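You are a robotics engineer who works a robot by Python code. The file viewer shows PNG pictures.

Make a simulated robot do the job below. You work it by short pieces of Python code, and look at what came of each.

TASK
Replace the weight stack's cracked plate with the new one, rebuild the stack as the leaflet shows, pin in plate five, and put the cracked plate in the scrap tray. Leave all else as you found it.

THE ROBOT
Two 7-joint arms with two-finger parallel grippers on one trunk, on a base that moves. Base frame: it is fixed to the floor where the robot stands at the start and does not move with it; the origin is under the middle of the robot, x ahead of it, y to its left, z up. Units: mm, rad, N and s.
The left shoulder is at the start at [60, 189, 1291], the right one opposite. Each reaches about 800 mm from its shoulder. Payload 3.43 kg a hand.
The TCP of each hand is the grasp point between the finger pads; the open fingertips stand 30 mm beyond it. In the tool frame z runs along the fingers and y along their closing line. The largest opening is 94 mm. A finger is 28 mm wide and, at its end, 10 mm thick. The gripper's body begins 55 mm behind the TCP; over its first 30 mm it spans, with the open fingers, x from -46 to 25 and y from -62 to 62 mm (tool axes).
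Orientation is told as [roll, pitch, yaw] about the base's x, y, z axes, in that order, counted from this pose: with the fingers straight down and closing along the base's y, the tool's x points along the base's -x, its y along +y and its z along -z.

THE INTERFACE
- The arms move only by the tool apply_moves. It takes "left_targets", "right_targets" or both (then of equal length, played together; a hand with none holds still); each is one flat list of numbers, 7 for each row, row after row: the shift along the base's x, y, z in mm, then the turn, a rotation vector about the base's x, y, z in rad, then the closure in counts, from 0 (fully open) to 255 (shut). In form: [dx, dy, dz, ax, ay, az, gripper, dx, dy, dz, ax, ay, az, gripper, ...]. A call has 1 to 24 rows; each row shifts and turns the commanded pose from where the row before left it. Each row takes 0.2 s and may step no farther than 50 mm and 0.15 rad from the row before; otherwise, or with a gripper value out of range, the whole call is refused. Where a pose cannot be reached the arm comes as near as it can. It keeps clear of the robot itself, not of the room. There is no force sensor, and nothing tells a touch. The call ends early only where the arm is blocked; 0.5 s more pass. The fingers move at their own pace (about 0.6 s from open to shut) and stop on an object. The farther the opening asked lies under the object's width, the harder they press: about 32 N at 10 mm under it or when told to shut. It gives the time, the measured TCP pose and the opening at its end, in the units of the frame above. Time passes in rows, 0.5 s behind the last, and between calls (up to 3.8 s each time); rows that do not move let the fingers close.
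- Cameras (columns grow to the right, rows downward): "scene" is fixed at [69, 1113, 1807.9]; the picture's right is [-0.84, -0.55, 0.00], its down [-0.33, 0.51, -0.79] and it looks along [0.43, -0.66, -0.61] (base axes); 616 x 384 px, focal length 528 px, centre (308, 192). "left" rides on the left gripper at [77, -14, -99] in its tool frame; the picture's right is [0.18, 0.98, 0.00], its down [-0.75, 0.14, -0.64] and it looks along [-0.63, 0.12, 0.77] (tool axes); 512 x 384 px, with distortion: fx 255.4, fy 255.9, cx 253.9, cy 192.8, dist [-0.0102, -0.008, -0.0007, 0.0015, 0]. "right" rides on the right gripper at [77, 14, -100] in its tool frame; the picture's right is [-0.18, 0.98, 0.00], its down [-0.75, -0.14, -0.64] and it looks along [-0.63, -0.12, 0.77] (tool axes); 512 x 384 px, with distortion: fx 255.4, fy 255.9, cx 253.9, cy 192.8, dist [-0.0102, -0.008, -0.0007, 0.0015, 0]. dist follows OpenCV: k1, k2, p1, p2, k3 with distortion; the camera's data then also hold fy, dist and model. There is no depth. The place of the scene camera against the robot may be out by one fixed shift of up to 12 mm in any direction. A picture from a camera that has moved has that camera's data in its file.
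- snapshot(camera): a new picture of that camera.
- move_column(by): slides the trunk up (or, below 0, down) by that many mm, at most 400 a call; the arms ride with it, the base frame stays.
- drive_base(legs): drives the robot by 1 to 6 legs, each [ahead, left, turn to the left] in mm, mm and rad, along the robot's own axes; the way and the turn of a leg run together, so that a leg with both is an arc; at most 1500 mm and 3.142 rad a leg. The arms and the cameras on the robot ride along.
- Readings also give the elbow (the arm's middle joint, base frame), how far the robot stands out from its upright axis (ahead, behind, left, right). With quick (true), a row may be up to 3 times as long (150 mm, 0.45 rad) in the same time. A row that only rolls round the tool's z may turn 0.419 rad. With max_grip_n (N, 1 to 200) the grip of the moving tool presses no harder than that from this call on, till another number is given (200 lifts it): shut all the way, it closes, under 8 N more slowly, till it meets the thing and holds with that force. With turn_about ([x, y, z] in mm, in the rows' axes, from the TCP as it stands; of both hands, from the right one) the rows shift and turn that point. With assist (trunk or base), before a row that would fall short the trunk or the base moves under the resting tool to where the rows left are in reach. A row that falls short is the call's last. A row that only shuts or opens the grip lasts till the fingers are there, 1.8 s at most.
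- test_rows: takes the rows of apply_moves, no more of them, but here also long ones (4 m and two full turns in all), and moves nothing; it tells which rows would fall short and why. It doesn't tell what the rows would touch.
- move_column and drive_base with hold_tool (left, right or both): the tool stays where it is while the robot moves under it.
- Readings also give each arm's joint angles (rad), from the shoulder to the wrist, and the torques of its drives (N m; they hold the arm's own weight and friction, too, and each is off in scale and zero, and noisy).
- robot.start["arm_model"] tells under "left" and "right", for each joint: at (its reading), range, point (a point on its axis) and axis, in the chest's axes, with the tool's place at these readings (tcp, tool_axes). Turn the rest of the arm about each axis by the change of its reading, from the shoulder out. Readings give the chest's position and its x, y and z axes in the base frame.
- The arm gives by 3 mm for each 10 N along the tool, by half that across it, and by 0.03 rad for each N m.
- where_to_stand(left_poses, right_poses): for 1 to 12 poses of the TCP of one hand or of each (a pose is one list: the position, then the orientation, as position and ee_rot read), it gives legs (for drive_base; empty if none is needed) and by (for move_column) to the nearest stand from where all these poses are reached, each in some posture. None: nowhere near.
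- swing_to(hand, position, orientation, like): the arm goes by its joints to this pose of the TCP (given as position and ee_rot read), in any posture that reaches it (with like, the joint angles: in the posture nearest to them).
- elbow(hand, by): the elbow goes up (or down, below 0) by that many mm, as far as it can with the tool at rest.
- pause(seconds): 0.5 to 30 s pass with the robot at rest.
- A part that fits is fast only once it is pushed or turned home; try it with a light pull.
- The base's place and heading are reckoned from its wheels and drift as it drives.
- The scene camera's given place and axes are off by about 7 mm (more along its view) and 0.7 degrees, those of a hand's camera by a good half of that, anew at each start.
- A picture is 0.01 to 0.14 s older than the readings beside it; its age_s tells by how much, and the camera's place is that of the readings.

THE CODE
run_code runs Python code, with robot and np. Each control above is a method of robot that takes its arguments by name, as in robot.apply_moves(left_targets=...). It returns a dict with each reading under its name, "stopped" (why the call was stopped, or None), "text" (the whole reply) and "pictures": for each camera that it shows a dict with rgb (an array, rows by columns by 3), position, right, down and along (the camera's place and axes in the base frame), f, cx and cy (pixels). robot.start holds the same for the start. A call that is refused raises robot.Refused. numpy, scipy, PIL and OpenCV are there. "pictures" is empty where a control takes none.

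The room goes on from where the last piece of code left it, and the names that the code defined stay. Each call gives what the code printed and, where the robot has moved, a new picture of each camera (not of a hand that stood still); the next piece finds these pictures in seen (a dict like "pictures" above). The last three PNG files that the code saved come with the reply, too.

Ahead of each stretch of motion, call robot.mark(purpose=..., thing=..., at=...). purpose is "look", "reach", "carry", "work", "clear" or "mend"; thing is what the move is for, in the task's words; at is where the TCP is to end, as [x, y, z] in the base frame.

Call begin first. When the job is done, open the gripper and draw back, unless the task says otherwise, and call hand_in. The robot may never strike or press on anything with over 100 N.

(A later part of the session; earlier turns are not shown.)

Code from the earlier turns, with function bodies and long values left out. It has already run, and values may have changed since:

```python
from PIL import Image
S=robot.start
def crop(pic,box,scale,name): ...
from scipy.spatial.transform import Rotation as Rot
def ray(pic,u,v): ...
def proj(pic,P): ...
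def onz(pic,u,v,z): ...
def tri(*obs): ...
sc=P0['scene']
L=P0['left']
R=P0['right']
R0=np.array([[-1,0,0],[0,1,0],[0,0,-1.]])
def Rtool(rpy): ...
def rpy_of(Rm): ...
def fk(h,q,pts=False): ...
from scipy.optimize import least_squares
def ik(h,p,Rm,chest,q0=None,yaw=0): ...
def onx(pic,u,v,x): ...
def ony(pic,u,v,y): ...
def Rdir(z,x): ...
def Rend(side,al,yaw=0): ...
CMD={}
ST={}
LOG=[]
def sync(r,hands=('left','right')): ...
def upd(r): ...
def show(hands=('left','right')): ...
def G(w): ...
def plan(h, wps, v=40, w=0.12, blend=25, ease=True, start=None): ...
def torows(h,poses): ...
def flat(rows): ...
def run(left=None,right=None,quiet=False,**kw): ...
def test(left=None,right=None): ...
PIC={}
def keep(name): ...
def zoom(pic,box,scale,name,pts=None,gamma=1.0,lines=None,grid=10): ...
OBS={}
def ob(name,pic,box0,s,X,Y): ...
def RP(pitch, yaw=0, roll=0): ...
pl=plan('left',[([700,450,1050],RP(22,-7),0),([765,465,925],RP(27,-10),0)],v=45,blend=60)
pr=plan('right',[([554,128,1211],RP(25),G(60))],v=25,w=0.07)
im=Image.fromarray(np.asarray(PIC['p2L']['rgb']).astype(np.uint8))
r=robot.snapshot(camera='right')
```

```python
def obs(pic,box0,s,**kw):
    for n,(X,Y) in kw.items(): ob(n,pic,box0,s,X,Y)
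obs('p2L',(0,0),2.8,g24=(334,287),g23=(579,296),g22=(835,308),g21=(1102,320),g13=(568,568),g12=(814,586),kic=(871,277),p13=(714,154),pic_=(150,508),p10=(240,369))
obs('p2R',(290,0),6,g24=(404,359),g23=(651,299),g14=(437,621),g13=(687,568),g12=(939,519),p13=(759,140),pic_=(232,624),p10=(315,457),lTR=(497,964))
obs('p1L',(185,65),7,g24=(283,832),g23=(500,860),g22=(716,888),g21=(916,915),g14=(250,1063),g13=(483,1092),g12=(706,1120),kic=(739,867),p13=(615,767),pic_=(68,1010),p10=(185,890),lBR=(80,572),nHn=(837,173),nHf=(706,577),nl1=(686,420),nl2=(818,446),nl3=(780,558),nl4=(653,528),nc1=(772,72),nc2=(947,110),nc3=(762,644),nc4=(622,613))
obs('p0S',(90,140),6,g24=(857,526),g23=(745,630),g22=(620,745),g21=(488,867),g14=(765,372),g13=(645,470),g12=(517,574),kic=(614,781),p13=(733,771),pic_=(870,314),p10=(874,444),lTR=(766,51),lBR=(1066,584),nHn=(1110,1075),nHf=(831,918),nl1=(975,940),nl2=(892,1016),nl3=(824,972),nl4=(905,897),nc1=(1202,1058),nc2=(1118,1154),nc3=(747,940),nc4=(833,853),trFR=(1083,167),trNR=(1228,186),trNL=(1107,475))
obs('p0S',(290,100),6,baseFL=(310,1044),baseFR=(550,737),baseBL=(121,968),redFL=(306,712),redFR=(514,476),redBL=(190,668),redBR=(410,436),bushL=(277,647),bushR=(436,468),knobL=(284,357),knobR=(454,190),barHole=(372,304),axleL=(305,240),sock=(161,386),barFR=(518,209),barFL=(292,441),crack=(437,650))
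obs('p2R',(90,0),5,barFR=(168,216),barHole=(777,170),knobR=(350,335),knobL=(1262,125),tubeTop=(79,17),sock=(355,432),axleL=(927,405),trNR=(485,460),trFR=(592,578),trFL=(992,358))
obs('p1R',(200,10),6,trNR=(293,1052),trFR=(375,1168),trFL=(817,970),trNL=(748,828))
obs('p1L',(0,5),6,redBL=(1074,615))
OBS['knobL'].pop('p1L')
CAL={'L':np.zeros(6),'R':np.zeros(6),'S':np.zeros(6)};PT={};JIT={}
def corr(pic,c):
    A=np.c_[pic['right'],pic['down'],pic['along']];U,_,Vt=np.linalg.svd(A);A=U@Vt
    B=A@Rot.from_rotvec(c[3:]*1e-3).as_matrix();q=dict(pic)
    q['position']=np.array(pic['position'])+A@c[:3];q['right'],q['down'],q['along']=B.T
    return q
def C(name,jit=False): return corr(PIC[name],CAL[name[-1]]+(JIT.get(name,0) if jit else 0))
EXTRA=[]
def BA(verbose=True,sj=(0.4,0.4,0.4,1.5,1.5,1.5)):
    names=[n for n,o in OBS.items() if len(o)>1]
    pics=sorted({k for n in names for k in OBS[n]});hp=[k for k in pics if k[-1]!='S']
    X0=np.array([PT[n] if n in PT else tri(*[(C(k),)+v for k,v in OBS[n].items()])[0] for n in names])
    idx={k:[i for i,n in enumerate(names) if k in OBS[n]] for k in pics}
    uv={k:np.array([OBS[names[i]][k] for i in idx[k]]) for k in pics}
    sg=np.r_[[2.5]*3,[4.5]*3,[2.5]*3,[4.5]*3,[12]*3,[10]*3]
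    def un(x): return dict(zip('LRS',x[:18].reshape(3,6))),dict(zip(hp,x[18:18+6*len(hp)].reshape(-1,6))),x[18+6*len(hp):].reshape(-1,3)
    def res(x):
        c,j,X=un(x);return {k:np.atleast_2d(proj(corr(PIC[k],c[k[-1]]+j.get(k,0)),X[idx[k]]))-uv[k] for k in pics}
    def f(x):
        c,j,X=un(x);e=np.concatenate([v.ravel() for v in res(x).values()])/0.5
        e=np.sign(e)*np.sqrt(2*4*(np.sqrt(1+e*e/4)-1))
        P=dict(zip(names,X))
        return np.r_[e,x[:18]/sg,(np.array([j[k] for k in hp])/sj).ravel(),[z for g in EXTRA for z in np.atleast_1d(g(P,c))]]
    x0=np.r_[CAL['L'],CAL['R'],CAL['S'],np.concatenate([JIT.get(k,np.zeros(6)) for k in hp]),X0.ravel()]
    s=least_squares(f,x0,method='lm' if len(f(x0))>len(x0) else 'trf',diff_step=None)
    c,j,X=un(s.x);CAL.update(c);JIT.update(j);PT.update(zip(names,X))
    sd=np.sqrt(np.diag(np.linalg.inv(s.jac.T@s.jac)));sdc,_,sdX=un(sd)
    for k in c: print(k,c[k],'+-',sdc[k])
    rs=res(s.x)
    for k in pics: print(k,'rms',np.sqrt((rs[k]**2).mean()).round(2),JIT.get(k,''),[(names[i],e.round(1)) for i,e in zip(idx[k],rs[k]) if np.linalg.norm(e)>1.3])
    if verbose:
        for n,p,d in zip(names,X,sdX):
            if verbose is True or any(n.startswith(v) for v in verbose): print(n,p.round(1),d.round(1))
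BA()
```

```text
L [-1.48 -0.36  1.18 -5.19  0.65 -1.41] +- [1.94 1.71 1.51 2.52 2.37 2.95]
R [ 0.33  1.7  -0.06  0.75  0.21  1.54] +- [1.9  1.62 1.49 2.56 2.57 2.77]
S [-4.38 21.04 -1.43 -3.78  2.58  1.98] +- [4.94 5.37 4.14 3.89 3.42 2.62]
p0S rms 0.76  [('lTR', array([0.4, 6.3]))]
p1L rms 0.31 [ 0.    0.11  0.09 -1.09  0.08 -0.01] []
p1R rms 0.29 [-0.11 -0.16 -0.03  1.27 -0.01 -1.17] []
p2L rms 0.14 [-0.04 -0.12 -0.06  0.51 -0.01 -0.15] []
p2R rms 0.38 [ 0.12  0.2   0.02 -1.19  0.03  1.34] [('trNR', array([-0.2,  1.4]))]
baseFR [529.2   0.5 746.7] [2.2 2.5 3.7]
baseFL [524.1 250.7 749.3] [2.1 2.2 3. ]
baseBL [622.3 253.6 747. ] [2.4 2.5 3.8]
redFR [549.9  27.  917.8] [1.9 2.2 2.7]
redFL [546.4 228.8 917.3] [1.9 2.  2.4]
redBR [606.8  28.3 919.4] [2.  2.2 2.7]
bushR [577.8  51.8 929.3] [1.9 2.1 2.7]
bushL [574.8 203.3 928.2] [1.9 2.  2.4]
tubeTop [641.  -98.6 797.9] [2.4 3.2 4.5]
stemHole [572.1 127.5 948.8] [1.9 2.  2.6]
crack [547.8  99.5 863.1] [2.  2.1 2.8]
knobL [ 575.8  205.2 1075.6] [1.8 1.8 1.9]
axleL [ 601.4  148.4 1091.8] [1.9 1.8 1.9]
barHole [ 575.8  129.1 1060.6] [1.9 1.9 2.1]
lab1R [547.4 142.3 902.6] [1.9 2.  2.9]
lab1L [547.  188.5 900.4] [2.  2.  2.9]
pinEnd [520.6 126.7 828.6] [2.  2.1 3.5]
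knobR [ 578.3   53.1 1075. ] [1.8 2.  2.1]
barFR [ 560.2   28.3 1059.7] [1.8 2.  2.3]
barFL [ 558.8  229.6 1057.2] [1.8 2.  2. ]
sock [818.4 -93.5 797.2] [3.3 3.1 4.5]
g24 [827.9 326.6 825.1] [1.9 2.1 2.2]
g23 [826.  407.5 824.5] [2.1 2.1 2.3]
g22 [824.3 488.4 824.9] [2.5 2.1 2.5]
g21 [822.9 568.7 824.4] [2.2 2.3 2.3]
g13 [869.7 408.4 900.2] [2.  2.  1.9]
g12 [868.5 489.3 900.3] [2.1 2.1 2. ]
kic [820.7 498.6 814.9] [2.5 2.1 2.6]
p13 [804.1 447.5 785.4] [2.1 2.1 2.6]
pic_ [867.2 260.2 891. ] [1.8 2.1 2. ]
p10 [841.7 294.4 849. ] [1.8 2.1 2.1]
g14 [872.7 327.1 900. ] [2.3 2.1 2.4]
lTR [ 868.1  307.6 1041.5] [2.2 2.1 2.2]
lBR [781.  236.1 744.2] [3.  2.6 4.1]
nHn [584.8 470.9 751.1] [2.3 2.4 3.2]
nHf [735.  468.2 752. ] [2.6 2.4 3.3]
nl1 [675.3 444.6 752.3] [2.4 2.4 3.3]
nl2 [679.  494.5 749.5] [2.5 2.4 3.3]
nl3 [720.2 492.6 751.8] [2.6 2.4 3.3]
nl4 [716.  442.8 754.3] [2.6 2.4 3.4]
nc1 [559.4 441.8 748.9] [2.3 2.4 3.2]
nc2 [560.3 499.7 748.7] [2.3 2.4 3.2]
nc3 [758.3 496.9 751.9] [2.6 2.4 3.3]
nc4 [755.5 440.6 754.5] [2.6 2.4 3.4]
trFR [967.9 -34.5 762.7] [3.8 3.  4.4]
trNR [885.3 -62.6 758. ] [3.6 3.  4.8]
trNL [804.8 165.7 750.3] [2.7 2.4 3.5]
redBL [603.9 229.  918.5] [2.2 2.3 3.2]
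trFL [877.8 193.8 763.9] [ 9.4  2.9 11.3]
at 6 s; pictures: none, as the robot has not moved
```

```python
OBS.pop('lTR');PT.pop('lTR')
def same(names,ax,sd): return lambda P,c:(np.array([P[n][ax] for n in names])-np.mean([P[n][ax] for n in names]))/sd
EXTRA[:]=[same(['redFR','redFL','redBR','redBL'],2,0.7),same(['baseFR','baseFL','baseBL'],2,0.7),same(['nHn','nHf','nl1','nl2','nl3','nl4','nc1','nc2','nc3','nc4'],2,0.7),same(['barFR','barFL','barHole'],2,0.6),same(['knobL','knobR'],2,0.5),same(['bushL','bushR'],2,0.5),
 same(['bushL','knobL'],0,0.7),same(['bushL','knobL'],1,0.7),same(['bushR','knobR'],0,0.7),same(['bushR','knobR'],1,0.7),same(['g24','g23','g22','g21'],2,0.4)]
BA(['base','red','bush','knob','axle','bar','nH','pin','tube','sock','lab','stem'])
def circ(c,r,ax=2,n=40):
    t=np.linspace(0,2*np.pi,n);P=np.zeros((n,3));i,j=[k for k in range(3) if k!=ax];P[:,i]=r*np.cos(t);P[:,j]=r*np.sin(t);return P+c
def box(c,h,yaw=0):
    Z=Rot.from_euler('z',yaw).as_matrix();s=np.array([[-1,-1],[1,-1],[1,1],[-1,1],[-1,-1]]);L=[]
    for z in(-1,1): L.append((np.c_[s*h[:2],np.full(5,z*h[2])])@Z.T+c)
    for k in range(4): L.append(np.array([L[0][k],L[1][k]]))
    return L
pc=np.array([PT['axleL'][0]+0.3,PT['barHole'][1]+0.4,PT['axleL'][2]])
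ln=[circ(pc+[0,s*7,0],25,1) for s in(-1,1)]+[circ(PT[k],16) for k in('knobL','knobR')]
zoom(C('p2R',1),(125,0,375,130),5.6,'a.png',lines=ln,gamma=0.8)
zoom(C('p1L',1),(0,100,150,185),9,'b.png',lines=ln,gamma=0.8)
zoom(C('p0S'),(320,120,385,180),16,'c.png',lines=ln,gamma=0.8)
```

```text
L [-1.14 -0.18  0.92 -4.66  1.21  0.14] +- [1.92 1.69 1.47 2.44 2.33 2.62]
R [-0.    1.32  0.04  1.62  1.48  3.1 ] +- [1.88 1.58 1.47 2.38 2.42 2.51]
S [-1.49 15.56 -2.91 -7.81  0.65  2.32] +- [4.67 4.74 4.07 3.29 3.23 2.4 ]
p0S rms 0.37  []
p1L rms 0.35 [-0.02  0.13  0.09 -1.1   0.08 -0.02] [('redFL', array([-1.3,  0.8]))]
p1R rms 0.29 [-0.04 -0.18 -0.04  1.36  0.29 -0.94] []
p2L rms 0.14 [-0.01 -0.13 -0.07  0.58  0.06  0.04] []
p2R rms 0.35 [ 0.04  0.21  0.04 -1.18 -0.12  1.28] [('trNR', array([-0.1,  1.4]))]
baseFR [528.2   2.3 748.2] [2.  2.4 2.8]
baseFL [523.6 251.8 748.6] [2.  2.1 2.8]
baseBL [621.3 254.9 748.3] [2.2 2.2 2.8]
redFR [549.1  28.1 918.4] [1.8 2.1 2.2]
redFL [545.6 229.4 918.4] [1.8 2.  2.2]
redBR [606.4  28.8 918.7] [1.9 2.1 2.2]
bushR [577.2  52.9 929.1] [1.8 2.  2.2]
bushL [574.2 204.3 928.9] [1.8 1.9 2.2]
tubeTop [640.  -97.2 798.4] [2.3 3.  4.2]
stemHole [571.5 128.2 948.8] [1.8 1.9 2.5]
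knobL [ 574.8  205.  1076.2] [1.7 1.8 1.7]
axleL [ 601.2  148.5 1091.4] [1.8 1.8 1.8]
barHole [ 575.9  129.1 1059.7] [1.7 1.8 1.8]
lab1R [546.8 143.1 902.8] [1.9 2.  2.8]
lab1L [546.4 189.3 900.6] [1.9 1.9 2.8]
pinEnd [520.  127.8 828.9] [1.9 2.1 3.3]
knobR [ 577.1   53.6 1075.9] [1.7 1.9 1.8]
barFR [ 559.7   28.7 1059.5] [1.7 2.  1.8]
barFL [ 557.7  229.2 1059.2] [1.7 1.9 1.8]
sock [818.2 -92.7 795.9] [3.2 3.  4.2]
nHn [584.3 471.7 751.7] [2.1 2.3 2.5]
nHf [734.8 469.  751.8] [2.3 2.3 2.5]
redBL [603.4 229.6 918.6] [1.9 2.  2.2]
at 6 s; pictures: a.png, b.png, c.png
```

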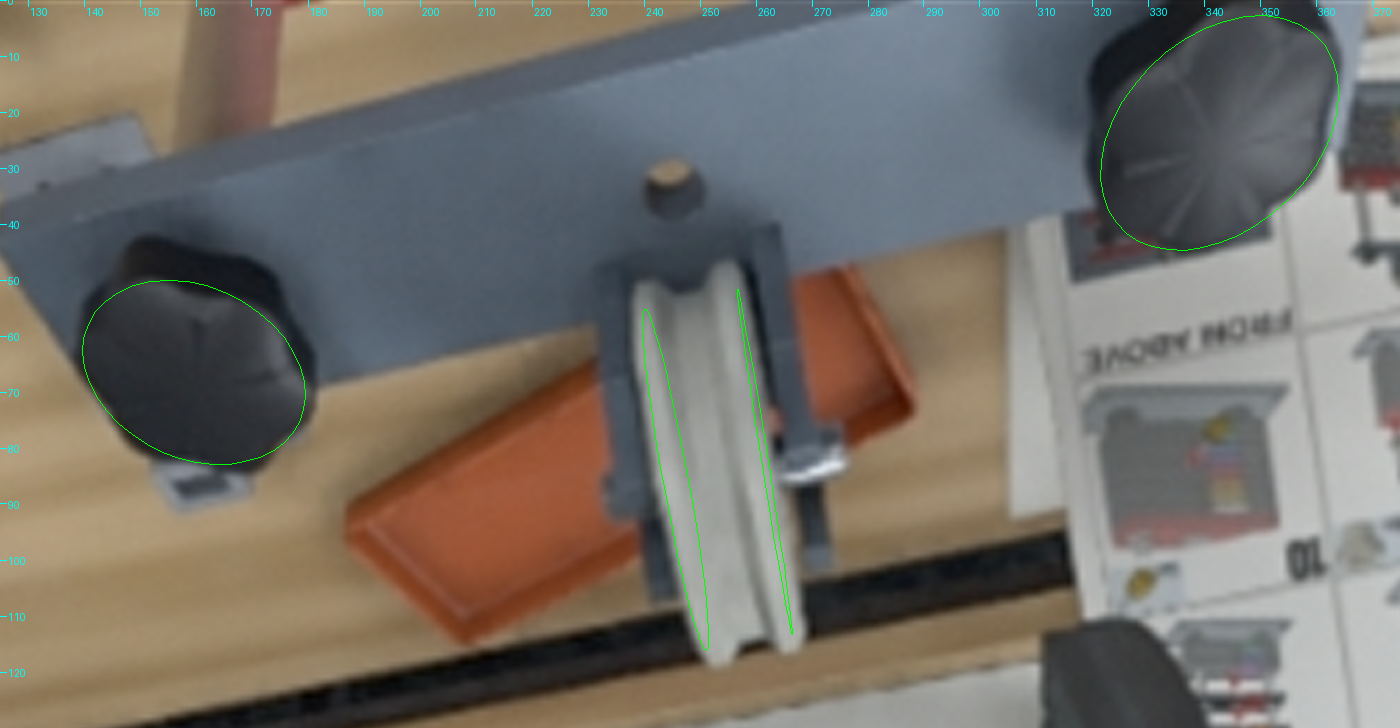

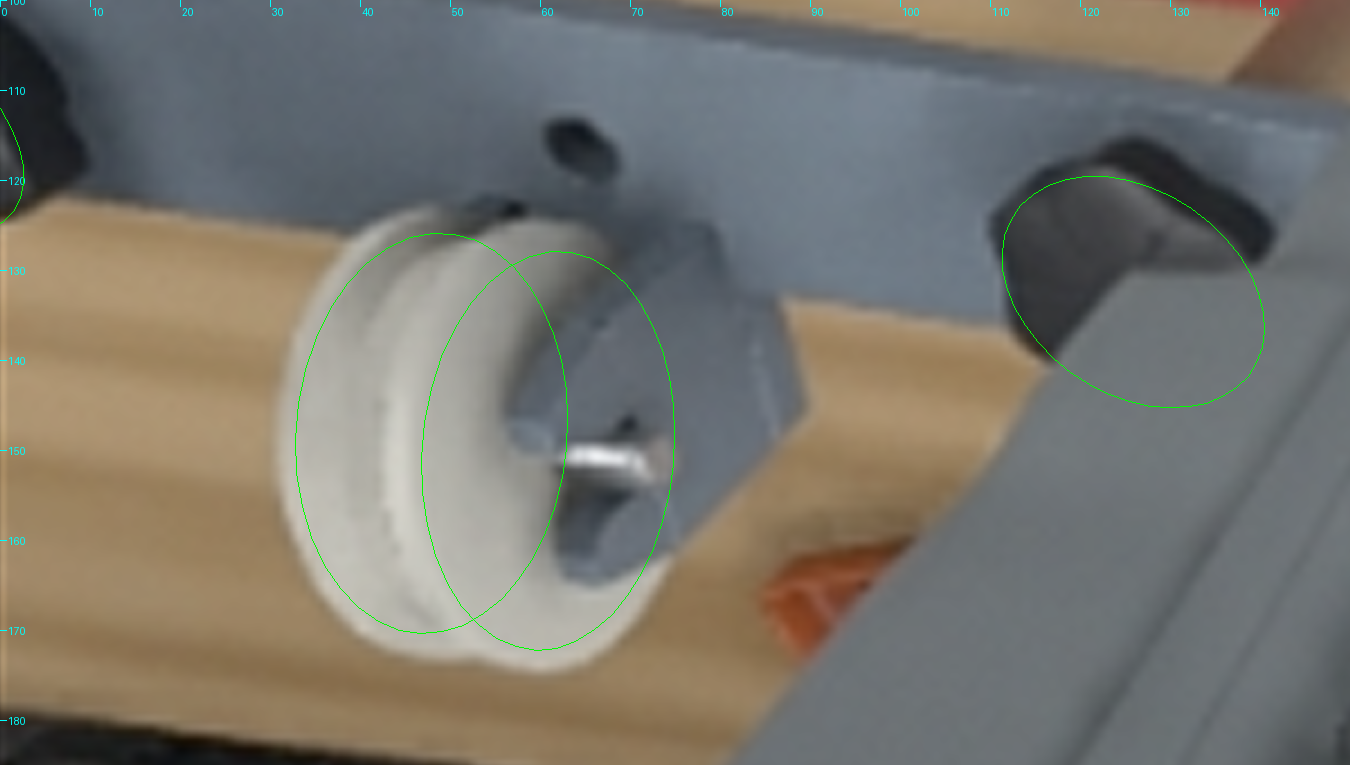

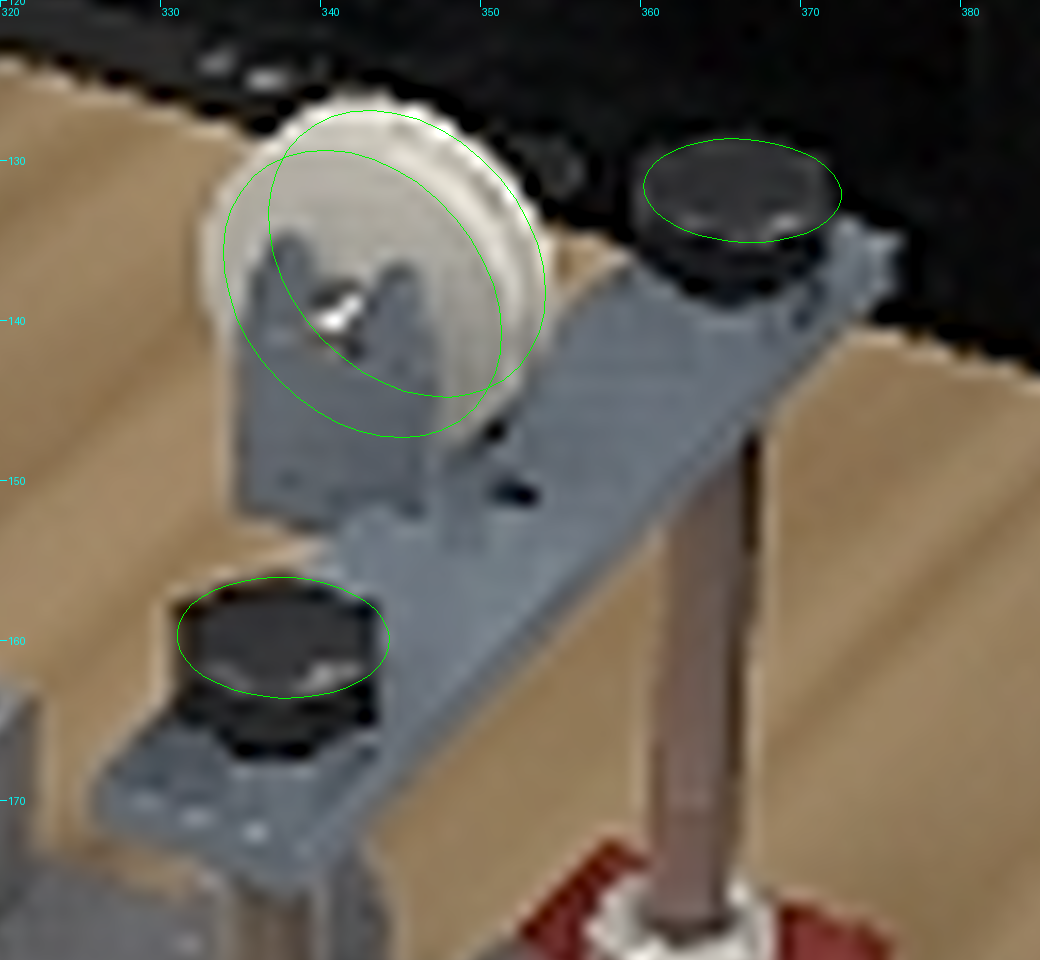

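```python
POSE={}
def keep(name):
    for k,v in seen.items():
        PIC[name+k[0].upper()]=v
        if k!='scene': POSE[name+k[0].upper()]=(np.array(ST[k+'_position']),Rtool(ST[k+'_ee_rot']),ST[k+'_grip_width'])
keep('p2')
def fing(name):
    p,Rm,w=POSE[name];L=[]
    for s in(-1,1):
        L.append(np.array([[14,s*w/2,-20],[14,s*w/2,30],[-14,s*w/2,30],[-14,s*w/2,-20]])@Rm.T+p)
        L.append(np.array([[14,s*w/2,30],[14,s*(w/2+10),30],[14,s*(w/2+10),10]])@Rm.T+p)
    return L
for k in('p2L','p2R'):
    p,Rm,w=POSE[k];print(Rm.T@(PIC[k]['position']-p),Rm.T@PIC[k]['along'])
zoom(C('p2L'),(120,90,400,240),5,'a.png',lines=fing('p2L'),gamma=0.7)
zoom(C('p2R'),(130,90,390,250),5,'b.png',lines=fing('p2R'),gamma=0.5)
```

```text
[ 78.14 -14.2  -98.69] [-0.63  0.12  0.77]
[ 78.12  15.56 -98.25] [-0.63 -0.12  0.77]
at 6 s; pictures: a.png, b.png
```

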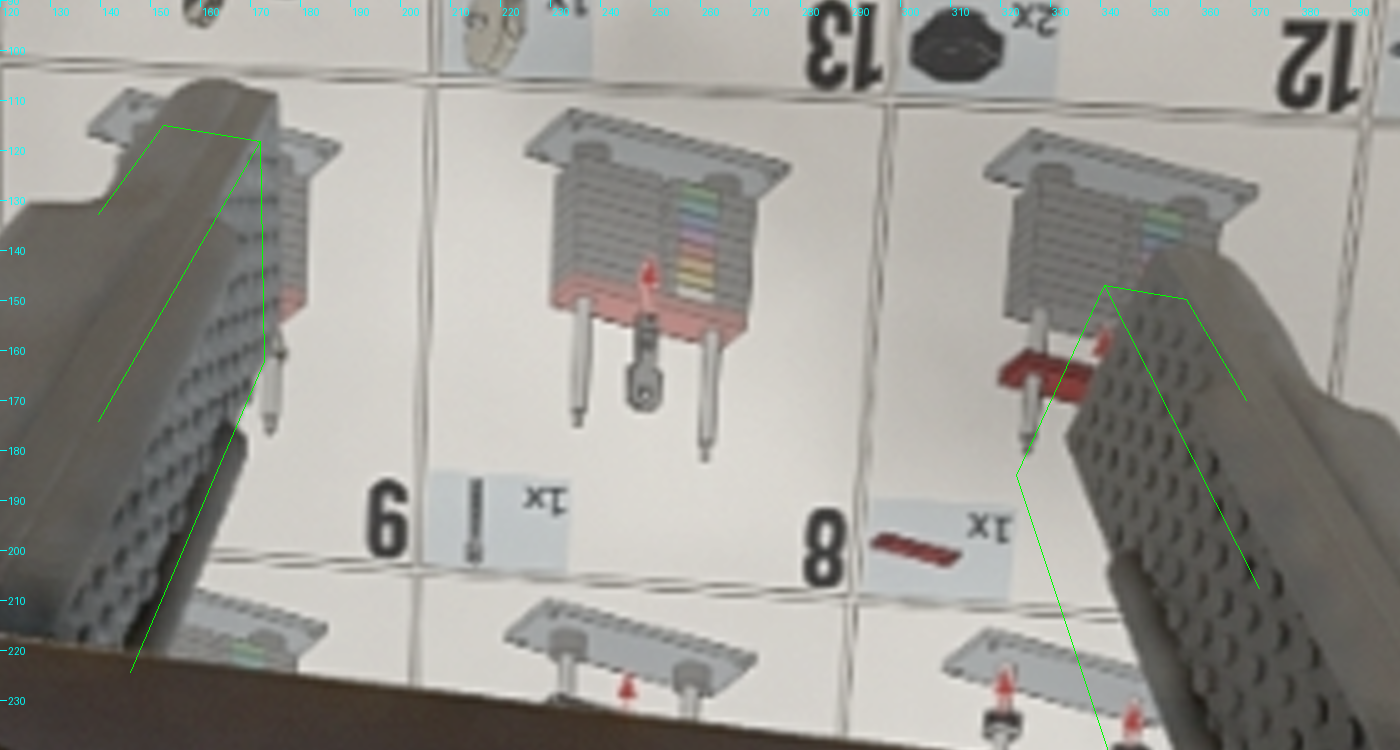

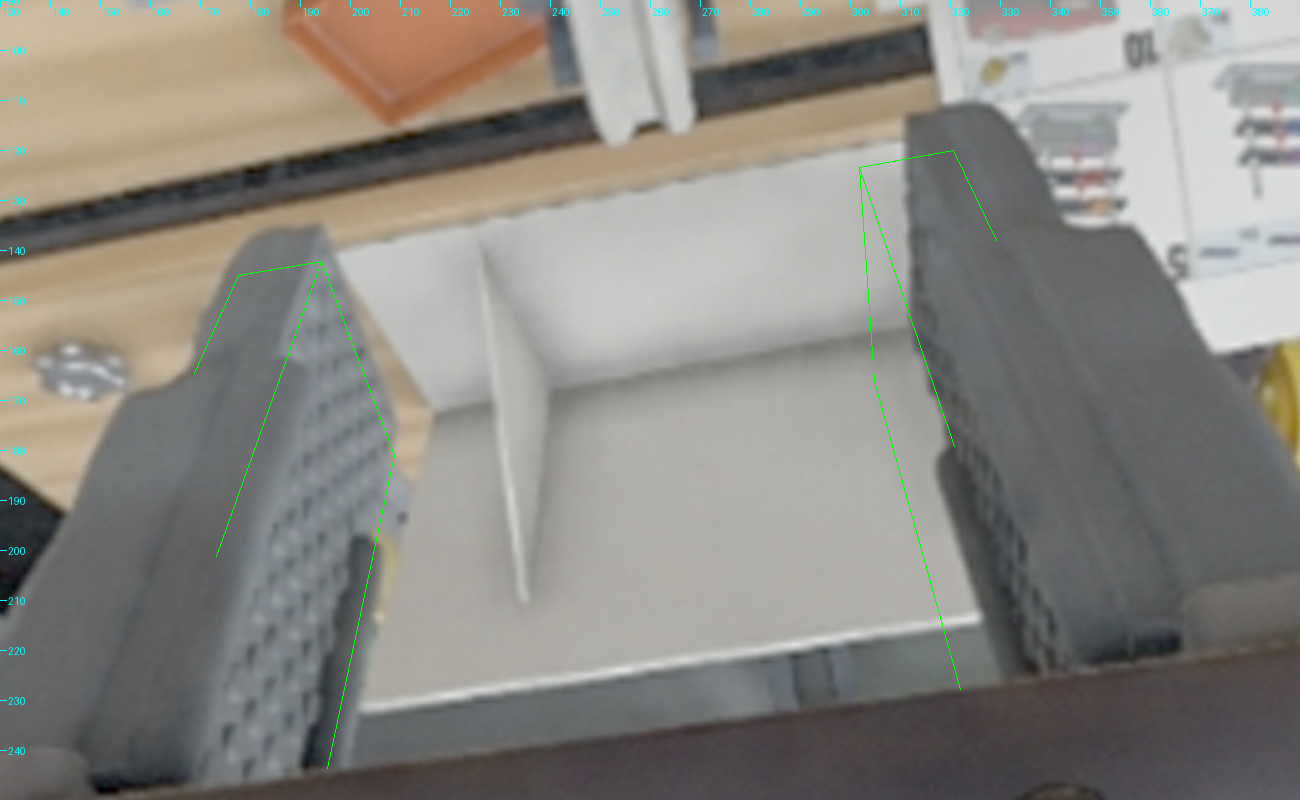

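```python
rel={'L':[],'R':[]}
MO={}
for h,k in(('left','L'),('right','R')):
    s=-1 if k=='L' else 1
    Z=Rot.from_euler('z',s*np.arctan2(0.1843,0.9829)).as_matrix()
    a=np.arctan2(0.6417,0.767)
    A=Z@np.array([[0,-np.cos(a),-np.sin(a)],[1,0,0],[0,-np.sin(a),np.cos(a)]])
    MO[k]=A
    for nm,rr in(('p0',S),('p2',LOG[0])):
        p=np.array(rr[h+'_position']);Rm=Rtool(rr[h+'_ee_rot']);pic=PIC[nm+k]
        Ac=np.c_[pic['right'],pic['down'],pic['along']]
        print(k,nm,(Ac@A.T).T@(pic['position']-p),1000*Rot.from_matrix(Ac@A.T@Rm.T).as_rotvec())
    print(A.T)
MP={'L':np.array([77.3,-14.4,-99.4]),'R':np.array([77.3,14.4,-99.6])}
def tcp(name):
    pic=PIC[name];k=name[-1];Ac=np.c_[pic['right'],pic['down'],pic['along']];U,_,Vt=np.linalg.svd(Ac);Rm=U@Vt@MO[k].T
    return np.array(pic['position'])-Rm@MP[k],Rm
WID={'p0L':94.2,'p1L':94.2,'p2L':94.2,'p0R':93.9,'p1R':93.9,'p2R':60.4}
def fing(name):
    p,Rm=tcp(name);w=WID[name];L=[]
    for s in(-1,1):
        L.append(np.array([[14,s*w/2,-20],[14,s*w/2,30],[-14,s*w/2,30],[-14,s*w/2,-20]])@Rm.T+p)
        L.append(np.array([[14,s*(w/2+10),0],[14,s*(w/2+10),30],[-14,s*(w/2+10),30],[-14,s*(w/2+10),0]])@Rm.T+p)
    return L
for k in WID: print(k,tcp(k)[0])
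print(CMD)
zoom(C('p1R'),(130,90,390,250),5,'a.png',lines=fing('p1R'),gamma=0.7)
zoom(C('p2R'),(410,20,512,110),10,'b.png',lines=fing('p2L'),gamma=0.7)
zoom(C('p1S'),(305,85,420,175),10,'c.png',lines=fing('p1L')+fing('p1R'),gamma=0.7)
```

```text
L p0 [  77.73  -15.55 -100.2 ] [-3.35 -0.61 -0.18]
L p2 [ 78.22 -14.3  -98.61] [ 0.22  0.9  -0.95]
[[ 0.18  0.98  0.  ]
 [-0.75  0.14 -0.64]
 [-0.63  0.12  0.77]]
R p0 [  77.52   13.79 -100.3 ] [-1.07 -0.77 -0.02]
R p2 [ 78.07  15.74 -98.25] [-0.25 -0.17  1.78]
[[-0.18  0.98  0.  ]
 [-0.75 -0.14 -0.64]
 [-0.63 -0.12  0.77]]
p0L [ 338.86  237.45 1243.9 ]
p1L [ 492.04  338.85 1243.2 ]
p2L [762.77 460.47 927.38]
p0R [ 342.18  -75.41 1269.1 ]
p1R [ 496.71   25.13 1268.89]
p2R [ 551.86  127.25 1212.06]
{'left': [array([765., 465., 925.]), array([[-0.88,  0.17,  0.45],
       [ 0.15,  0.98, -0.08],
       [-0.45, -0.  , -0.89]]), 0.0], 'right': [array([ 554.,  128., 1211.]), array([[-0.91, -0.  ,  0.42],
       [-0.  ,  1.  ,  0.  ],
       [-0.42, -0.  , -0.91]]), 92.23404255319149]}
at 6 s; pictures: a.png, b.png, c.png
```

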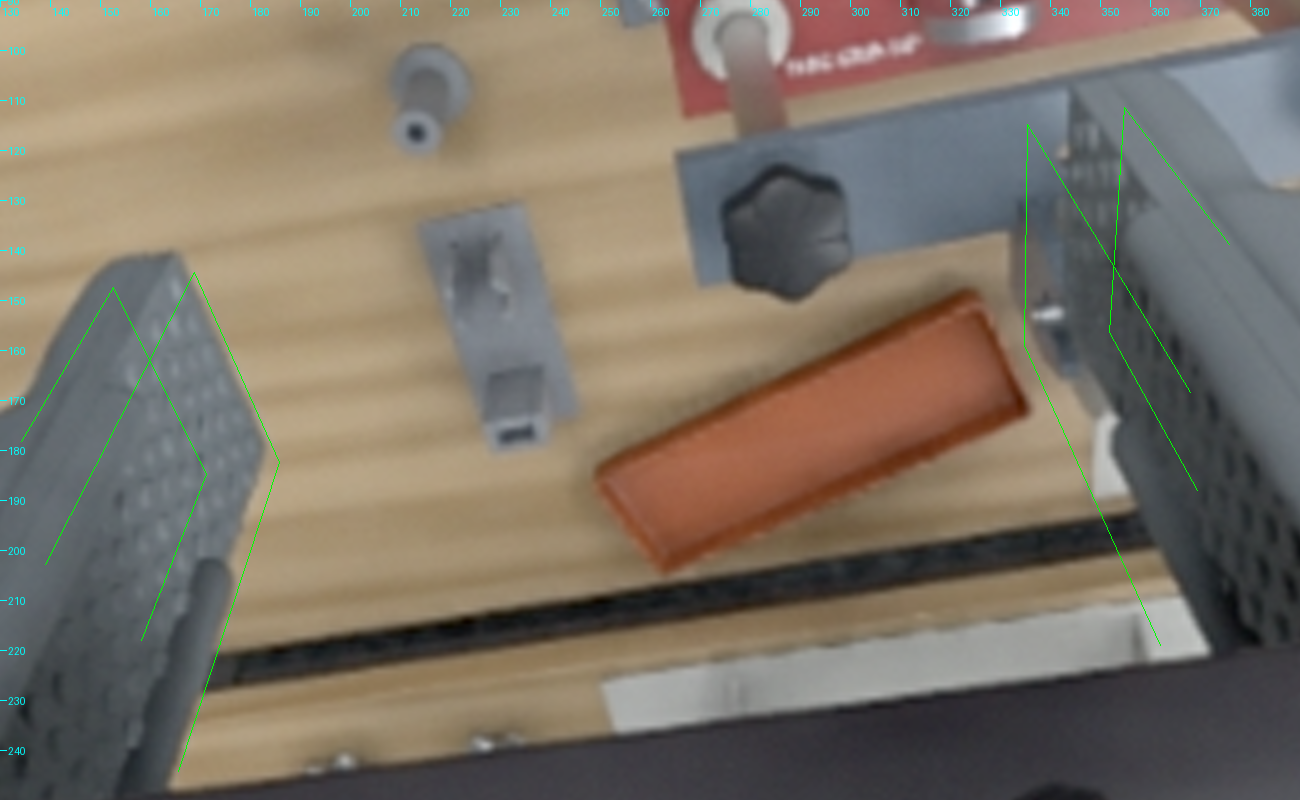

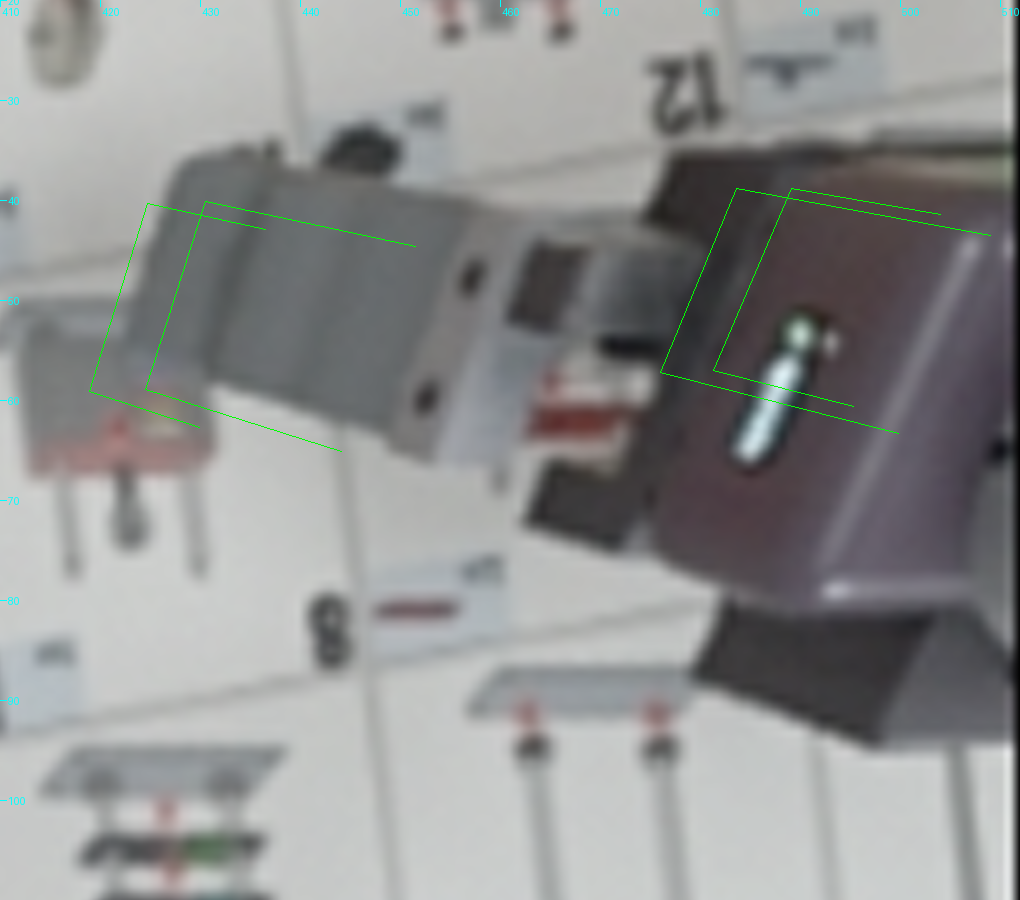

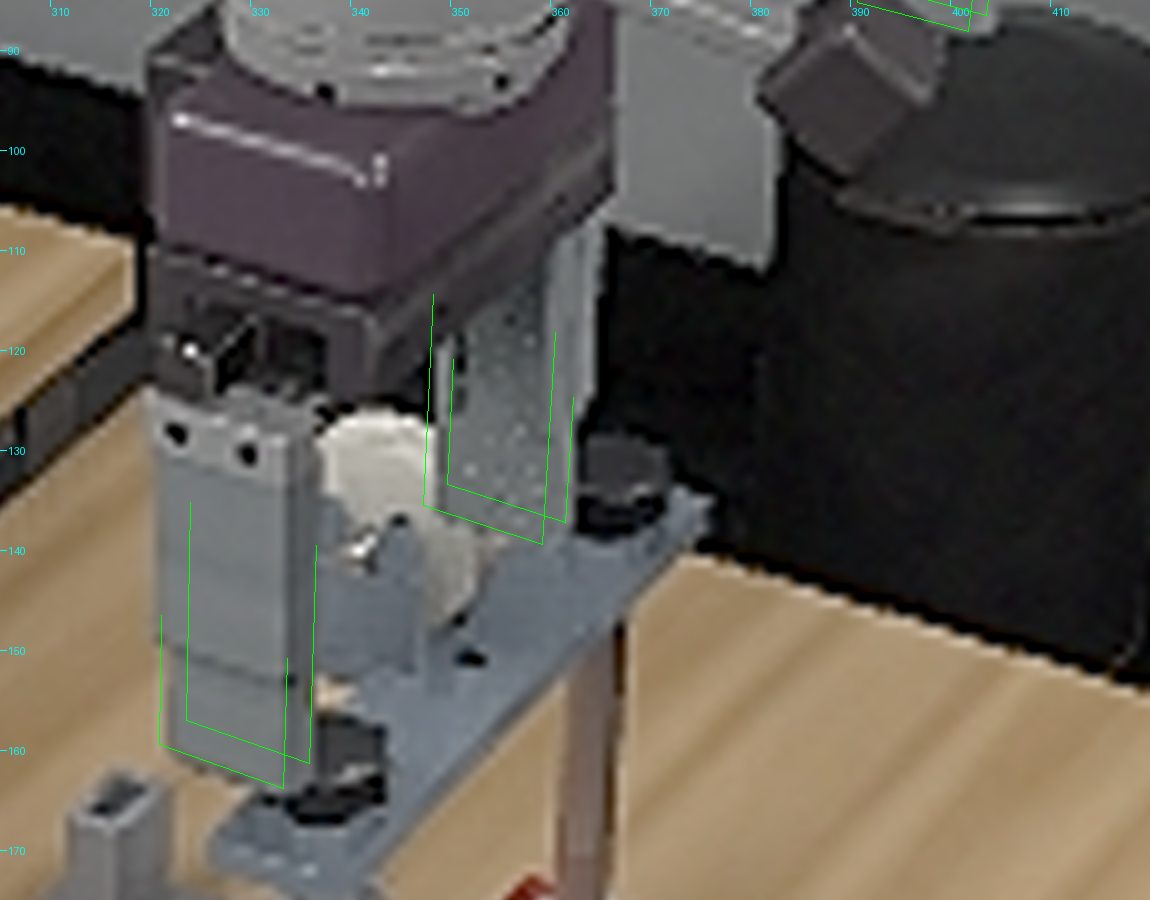

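```python
FO=[('L',94.2,-1,14,(175.2,108.5)),('L',94.2,1,14,(351.0,139.5)),('L',94.2,1,-14,(333.2,177.2)),
    ('R',93.9,-1,14,(165.6,140.6)),('R',93.9,1,14,(344.2,107.4)),('R',93.9,-1,-14,(183,178)),
    ('R',60.4,-1,14,(194.4,135.4)),('R',60.4,1,14,(311.2,113.4)),('R',60.4,-1,-14,(209,174.5))]
def toolcam(k,c):
    q=dict(PIC['p0'+k]);q['position']=MP[k];q['right'],q['down'],q['along']=MO[k].T
    return corr(q,c)
def fres(x,c):
    return np.concatenate([proj(toolcam(k,c[k]),[x[0]+np.sign(xx)*x[1],x[2]+s*(w/2+x[3]),x[4]])-uv for k,w,s,xx,uv in FO])
s=least_squares(lambda x:np.r_[fres(x,CAL)/0.5],[0,14,0,0,30]);print('finger x0,halfw,y0,gap,z',s.x,s.fun.round(1))
sv=(dict(CAL),dict(PT),dict(JIT))
def fcon(P,c):
    # finger parameters with priors, solved inside
    x=np.array([0,14,0,1.,30]);x0=x.copy();sd=np.array([FSD,0.7,FSD/2,1,FSD])
    f=lambda x:np.r_[fres(x,c)/0.6,(x-x0)/sd]
    key='J'
    if key not in fcon.__dict__: fcon.J=np.array([(f(x+e*1e-3)-f(x))/1e-3 for e in np.eye(5)]).T
    x=x-np.linalg.lstsq(fcon.J,f(x),rcond=None)[0];fcon.x=x
    return f(x)
FSD=1.0
EXTRA.append(fcon)
BA(['base','red','bush','knob','axle','bar','nH','pin','tube','sock','lab','stem']);print(fcon.x)
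s=least_squares(lambda x:np.r_[fres(x,CAL)/0.5],[0,14,0,0,30]);print('finger x0,halfw,y0,gap,z',s.x,s.fun.round(1))
```

```text
finger x0,halfw,y0,gap,z [ 5.14 13.35  2.18  1.31 27.7 ] [-4.1  2.7  1.   3.3 -0.1  3.7  1.1 -2.7 -1.  -0.3  0.6 -1.4  0.8 -2.8 -0.9 -0.6  0.3 -2.7]
L [-4.5   2.69  1.68 -4.91  1.93  1.64] +- [0.64 0.91 1.06 2.36 2.18 1.88]
R [-1.4   3.2   3.    1.84  2.42  5.56] +- [0.59 0.88 1.12 2.13 1.97 1.77]
S [-3.   11.48  3.64 -8.37  1.26  3.4 ] +- [4.36 4.43 3.2  3.18 3.12 1.74]
p0S rms 0.37  []
p1L rms 0.35 [ 0.01  0.02  0.2  -0.73  0.3   0.2 ] [('redFL', array([-1.3,  0.8]))]
p1R rms 0.3 [ 0.06 -0.1  -0.11  1.27  0.91 -1.  ] []
p2L rms 0.14 [ 0.01 -0.09 -0.02  0.41  0.14  0.08] []
p2R rms 0.35 [-0.11  0.23 -0.03 -1.1  -0.54  1.06] [('trNR', array([-0.2,  1.3]))]
baseFR [530.5   2.1 751.6] [1.6 1.4 2.2]
baseFL [526.3 250.3 751.9] [1.5 1.1 2.2]
baseBL [623.3 253.3 751.6] [1.8 1.3 2.2]
redFR [551.4  27.3 920.8] [1.4 1.1 1.7]
redFL [548.2 227.5 920.7] [1.3 0.9 1.6]
redBR [608.3  28.  921.1] [1.5 1.1 1.7]
bushR [579.4  51.8 931.2] [1.3 0.9 1.7]
bushL [576.7 202.4 931.1] [1.3 0.8 1.6]
tubeTop [641.3 -96.4 802.2] [2.  2.2 3.7]
stemHole [573.9 126.7 951. ] [1.4 0.9 2. ]
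knobL [ 577.4  202.9 1077.6] [1.2 0.7 1.3]
axleL [ 603.4  146.7 1092.8] [1.4 0.7 1.4]
barHole [ 578.2  127.4 1061.2] [1.3 0.7 1.3]
lab1R [549.2 141.7 905.2] [1.4 0.9 2.3]
lab1L [549.  187.7 902.9] [1.4 0.9 2.3]
pinEnd [522.5 126.6 831.9] [1.5 1.1 2.9]
knobR [ 579.3   52.4 1077.2] [1.3 0.8 1.3]
barFR [ 562.    27.7 1061. ] [1.3 0.9 1.4]
barFL [ 560.2  226.9 1060.6] [1.3 1.  1.4]
sock [818.4 -92.3 799.3] [3.  2.2 3.7]
nHn [586.7 469.3 755.4] [1.6 1.3 1.9]
nHf [736.6 466.4 755.4] [1.9 1.3 1.9]
redBL [605.7 227.8 920.9] [1.5 1.1 1.7]
[ 0.89 13.57  0.22  2.01 30.05]
finger x0,halfw,y0,gap,z [ 1.03 13.53  0.23  1.92 29.81] [-0.6  0.2  0.8 -0.   0.   0.2  0.6 -0.8 -0.6  0.8  0.4  0.6 -0.2 -0.8  0.1  0.6 -0.4 -0.7]
at 6 s; pictures: none, as the robot has not moved
```

```python
HK={'left':'L','right':'R'}
def snap(name,hands=('left','right'),scene=False):
    for h in hands:
        PIC[name+HK[h]]=robot.snapshot(camera=h)['pictures'][h];WID[name+HK[h]]=ST[h+'_grip_width']
    if scene: PIC[name+'S']=robot.snapshot(camera='scene')['pictures']['scene']
def keep(name):
    for k,v in seen.items():
        PIC[name+k[0].upper()]=v
        if k!='scene': WID[name+k[0].upper()]=ST[k+'_grip_width']
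def actual(h):
    snap('_',(h,));return tcp('_'+HK[h])
def resync(*hands):
    for h in hands:
        p,Rm=actual(h);print('resync',h,(p-CMD[h][0]).round(1),(1000*Rot.from_matrix(Rm@CMD[h][1].T).as_rotvec()).round(0))
        CMD[h][0]=p;CMD[h][1]=Rm
def show(hands=('left','right')):
    for h in hands:
        p,Rm=actual(h)
        print(h,'p',p.round(1),'err',(p-CMD[h][0]).round(1),'rd err',(np.array(ST[h+'_position'])-CMD[h][0]).round(1),'mrad',(1000*Rot.from_matrix(Rm@CMD[h][1].T).as_rotvec()).round(0),'w',ST[h+'_grip_width'])
        print('   q',ST[h+'_joint angles'],'tau',ST[h+'_joint torques'])
    print('stopped',ST['stopped'],'t',ST['clock'],'chest',ST['chest position'],ST['robot x, y, heading'])
for nm,c,pts in(('knobL','p2R',[(1160,195),(1235,222),(1345,190),(1370,60),(1165,85)]),('knobR','p2R',[(245,320),(305,250),(400,270),(455,350),(400,420),(300,400)])):
    print(nm,[(lambda d:(round(np.degrees(np.arctan2(d[1],d[0]))),round(np.hypot(*d[:2]),1)))(onz(C(c,1),90+X/5,Y/5,1076)-PT[nm]) for X,Y in pts])
YAW=1.0
pc=np.array([603.7,127.8,1092.8])
Rpul=RP(15,YAW);Ppul=pc-46*Rpul[:,2]
resync('left','right')
pr=plan('right',[(Ppul-35*Rpul[:,2],Rpul,G(46)),(Ppul,Rpul,G(46))],v=14,w=0.05)
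pl=plan('left',[([680,430,1040],RP(22,-5),G(80)),([560,335,1165],RP(8,YAW),G(56))],v=45,blend=60)
test(left=pl,right=pr)
robot.mark(purpose='reach',thing='pulley',at=list(Ppul))
r=run(left=pl,right=pr)
```

```text
knobL [(-58, np.float64(17.2)), (-6, np.float64(16.9)), (46, np.float64(21.9)), (110, np.float64(16.5)), (-120, np.float64(17.3))]
knobR [(-112, np.float64(16.8)), (179, np.float64(15.4)), (124, np.float64(15.7)), (64, np.float64(17.1)), (-1, np.float64(18.8)), (-55, np.float64(18.4))]
resync left [-2.2 -4.5  2.4] [ 0. -4. -2.]
resync right [-2.1 -0.8  1.1] [ 3. -2.  0.]
every row is in reach
left p [ 559.4  336.8 1164.5] err [-0.6  1.8 -0.5] rd err [ 0.5  2.1 -1.1] mrad [ 2.  3. -3.] w 55.6
   q [0.147, 0.288, 0.136, 2.124, 0.033, 0.457, -0.161] tau [-0.2, -10.78, -7.32, -3.72, -0.05, -0.11, -0.03]
right p [ 591.5  125.6 1137.3] err [-0.3 -2.   0. ] rd err [-2.  -1.7  0.4] mrad [-3. -3. -0.] w 46.4
   q [-0.585, 0.449, 0.258, 1.794, -0.347, 0.438, 0.869] tau [0.35, -13.75, -9.55, -5.17, 0.0, -0.33, -0.01]
stopped None t 8.5 chest [153.6, 99.5, 1290.1] [150.8, 100.4, 0.002]
at 9 s; pictures: scene, right, left
```

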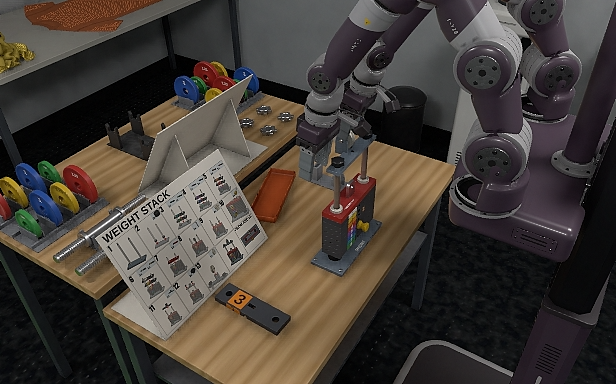

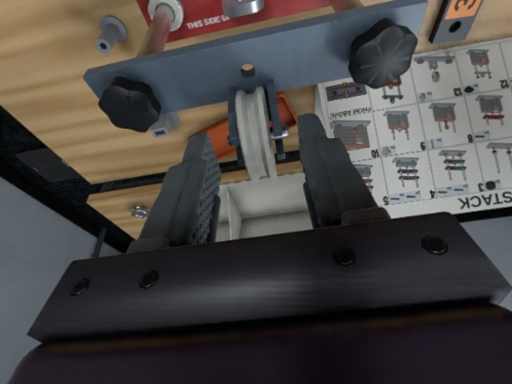

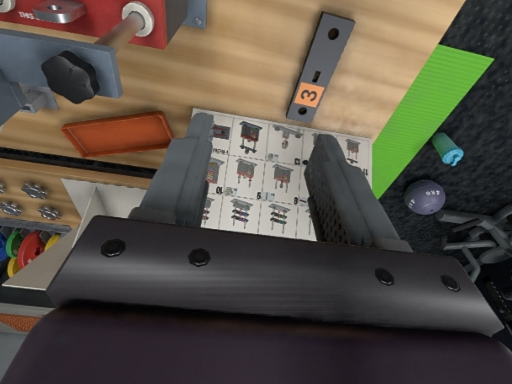

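```python
keep('p3')
def allpts(): return np.array(list(PT.values()))
ln=[circ(pc+[0,s*8,0],27.5,1) for s in(-1,1)]
zoom(C('p3R'),(75,0,295,190),6.4,'a.png',pts=allpts(),lines=ln,gamma=0.7)
zoom(C('p3R'),(280,0,512,200),6,'b.png',pts=allpts(),gamma=0.7)
zoom(C('p3L'),(0,0,370,200),4,'c.png',pts=allpts(),gamma=0.7)
```

```text
at 9 s; pictures: a.png, b.png, c.png
```

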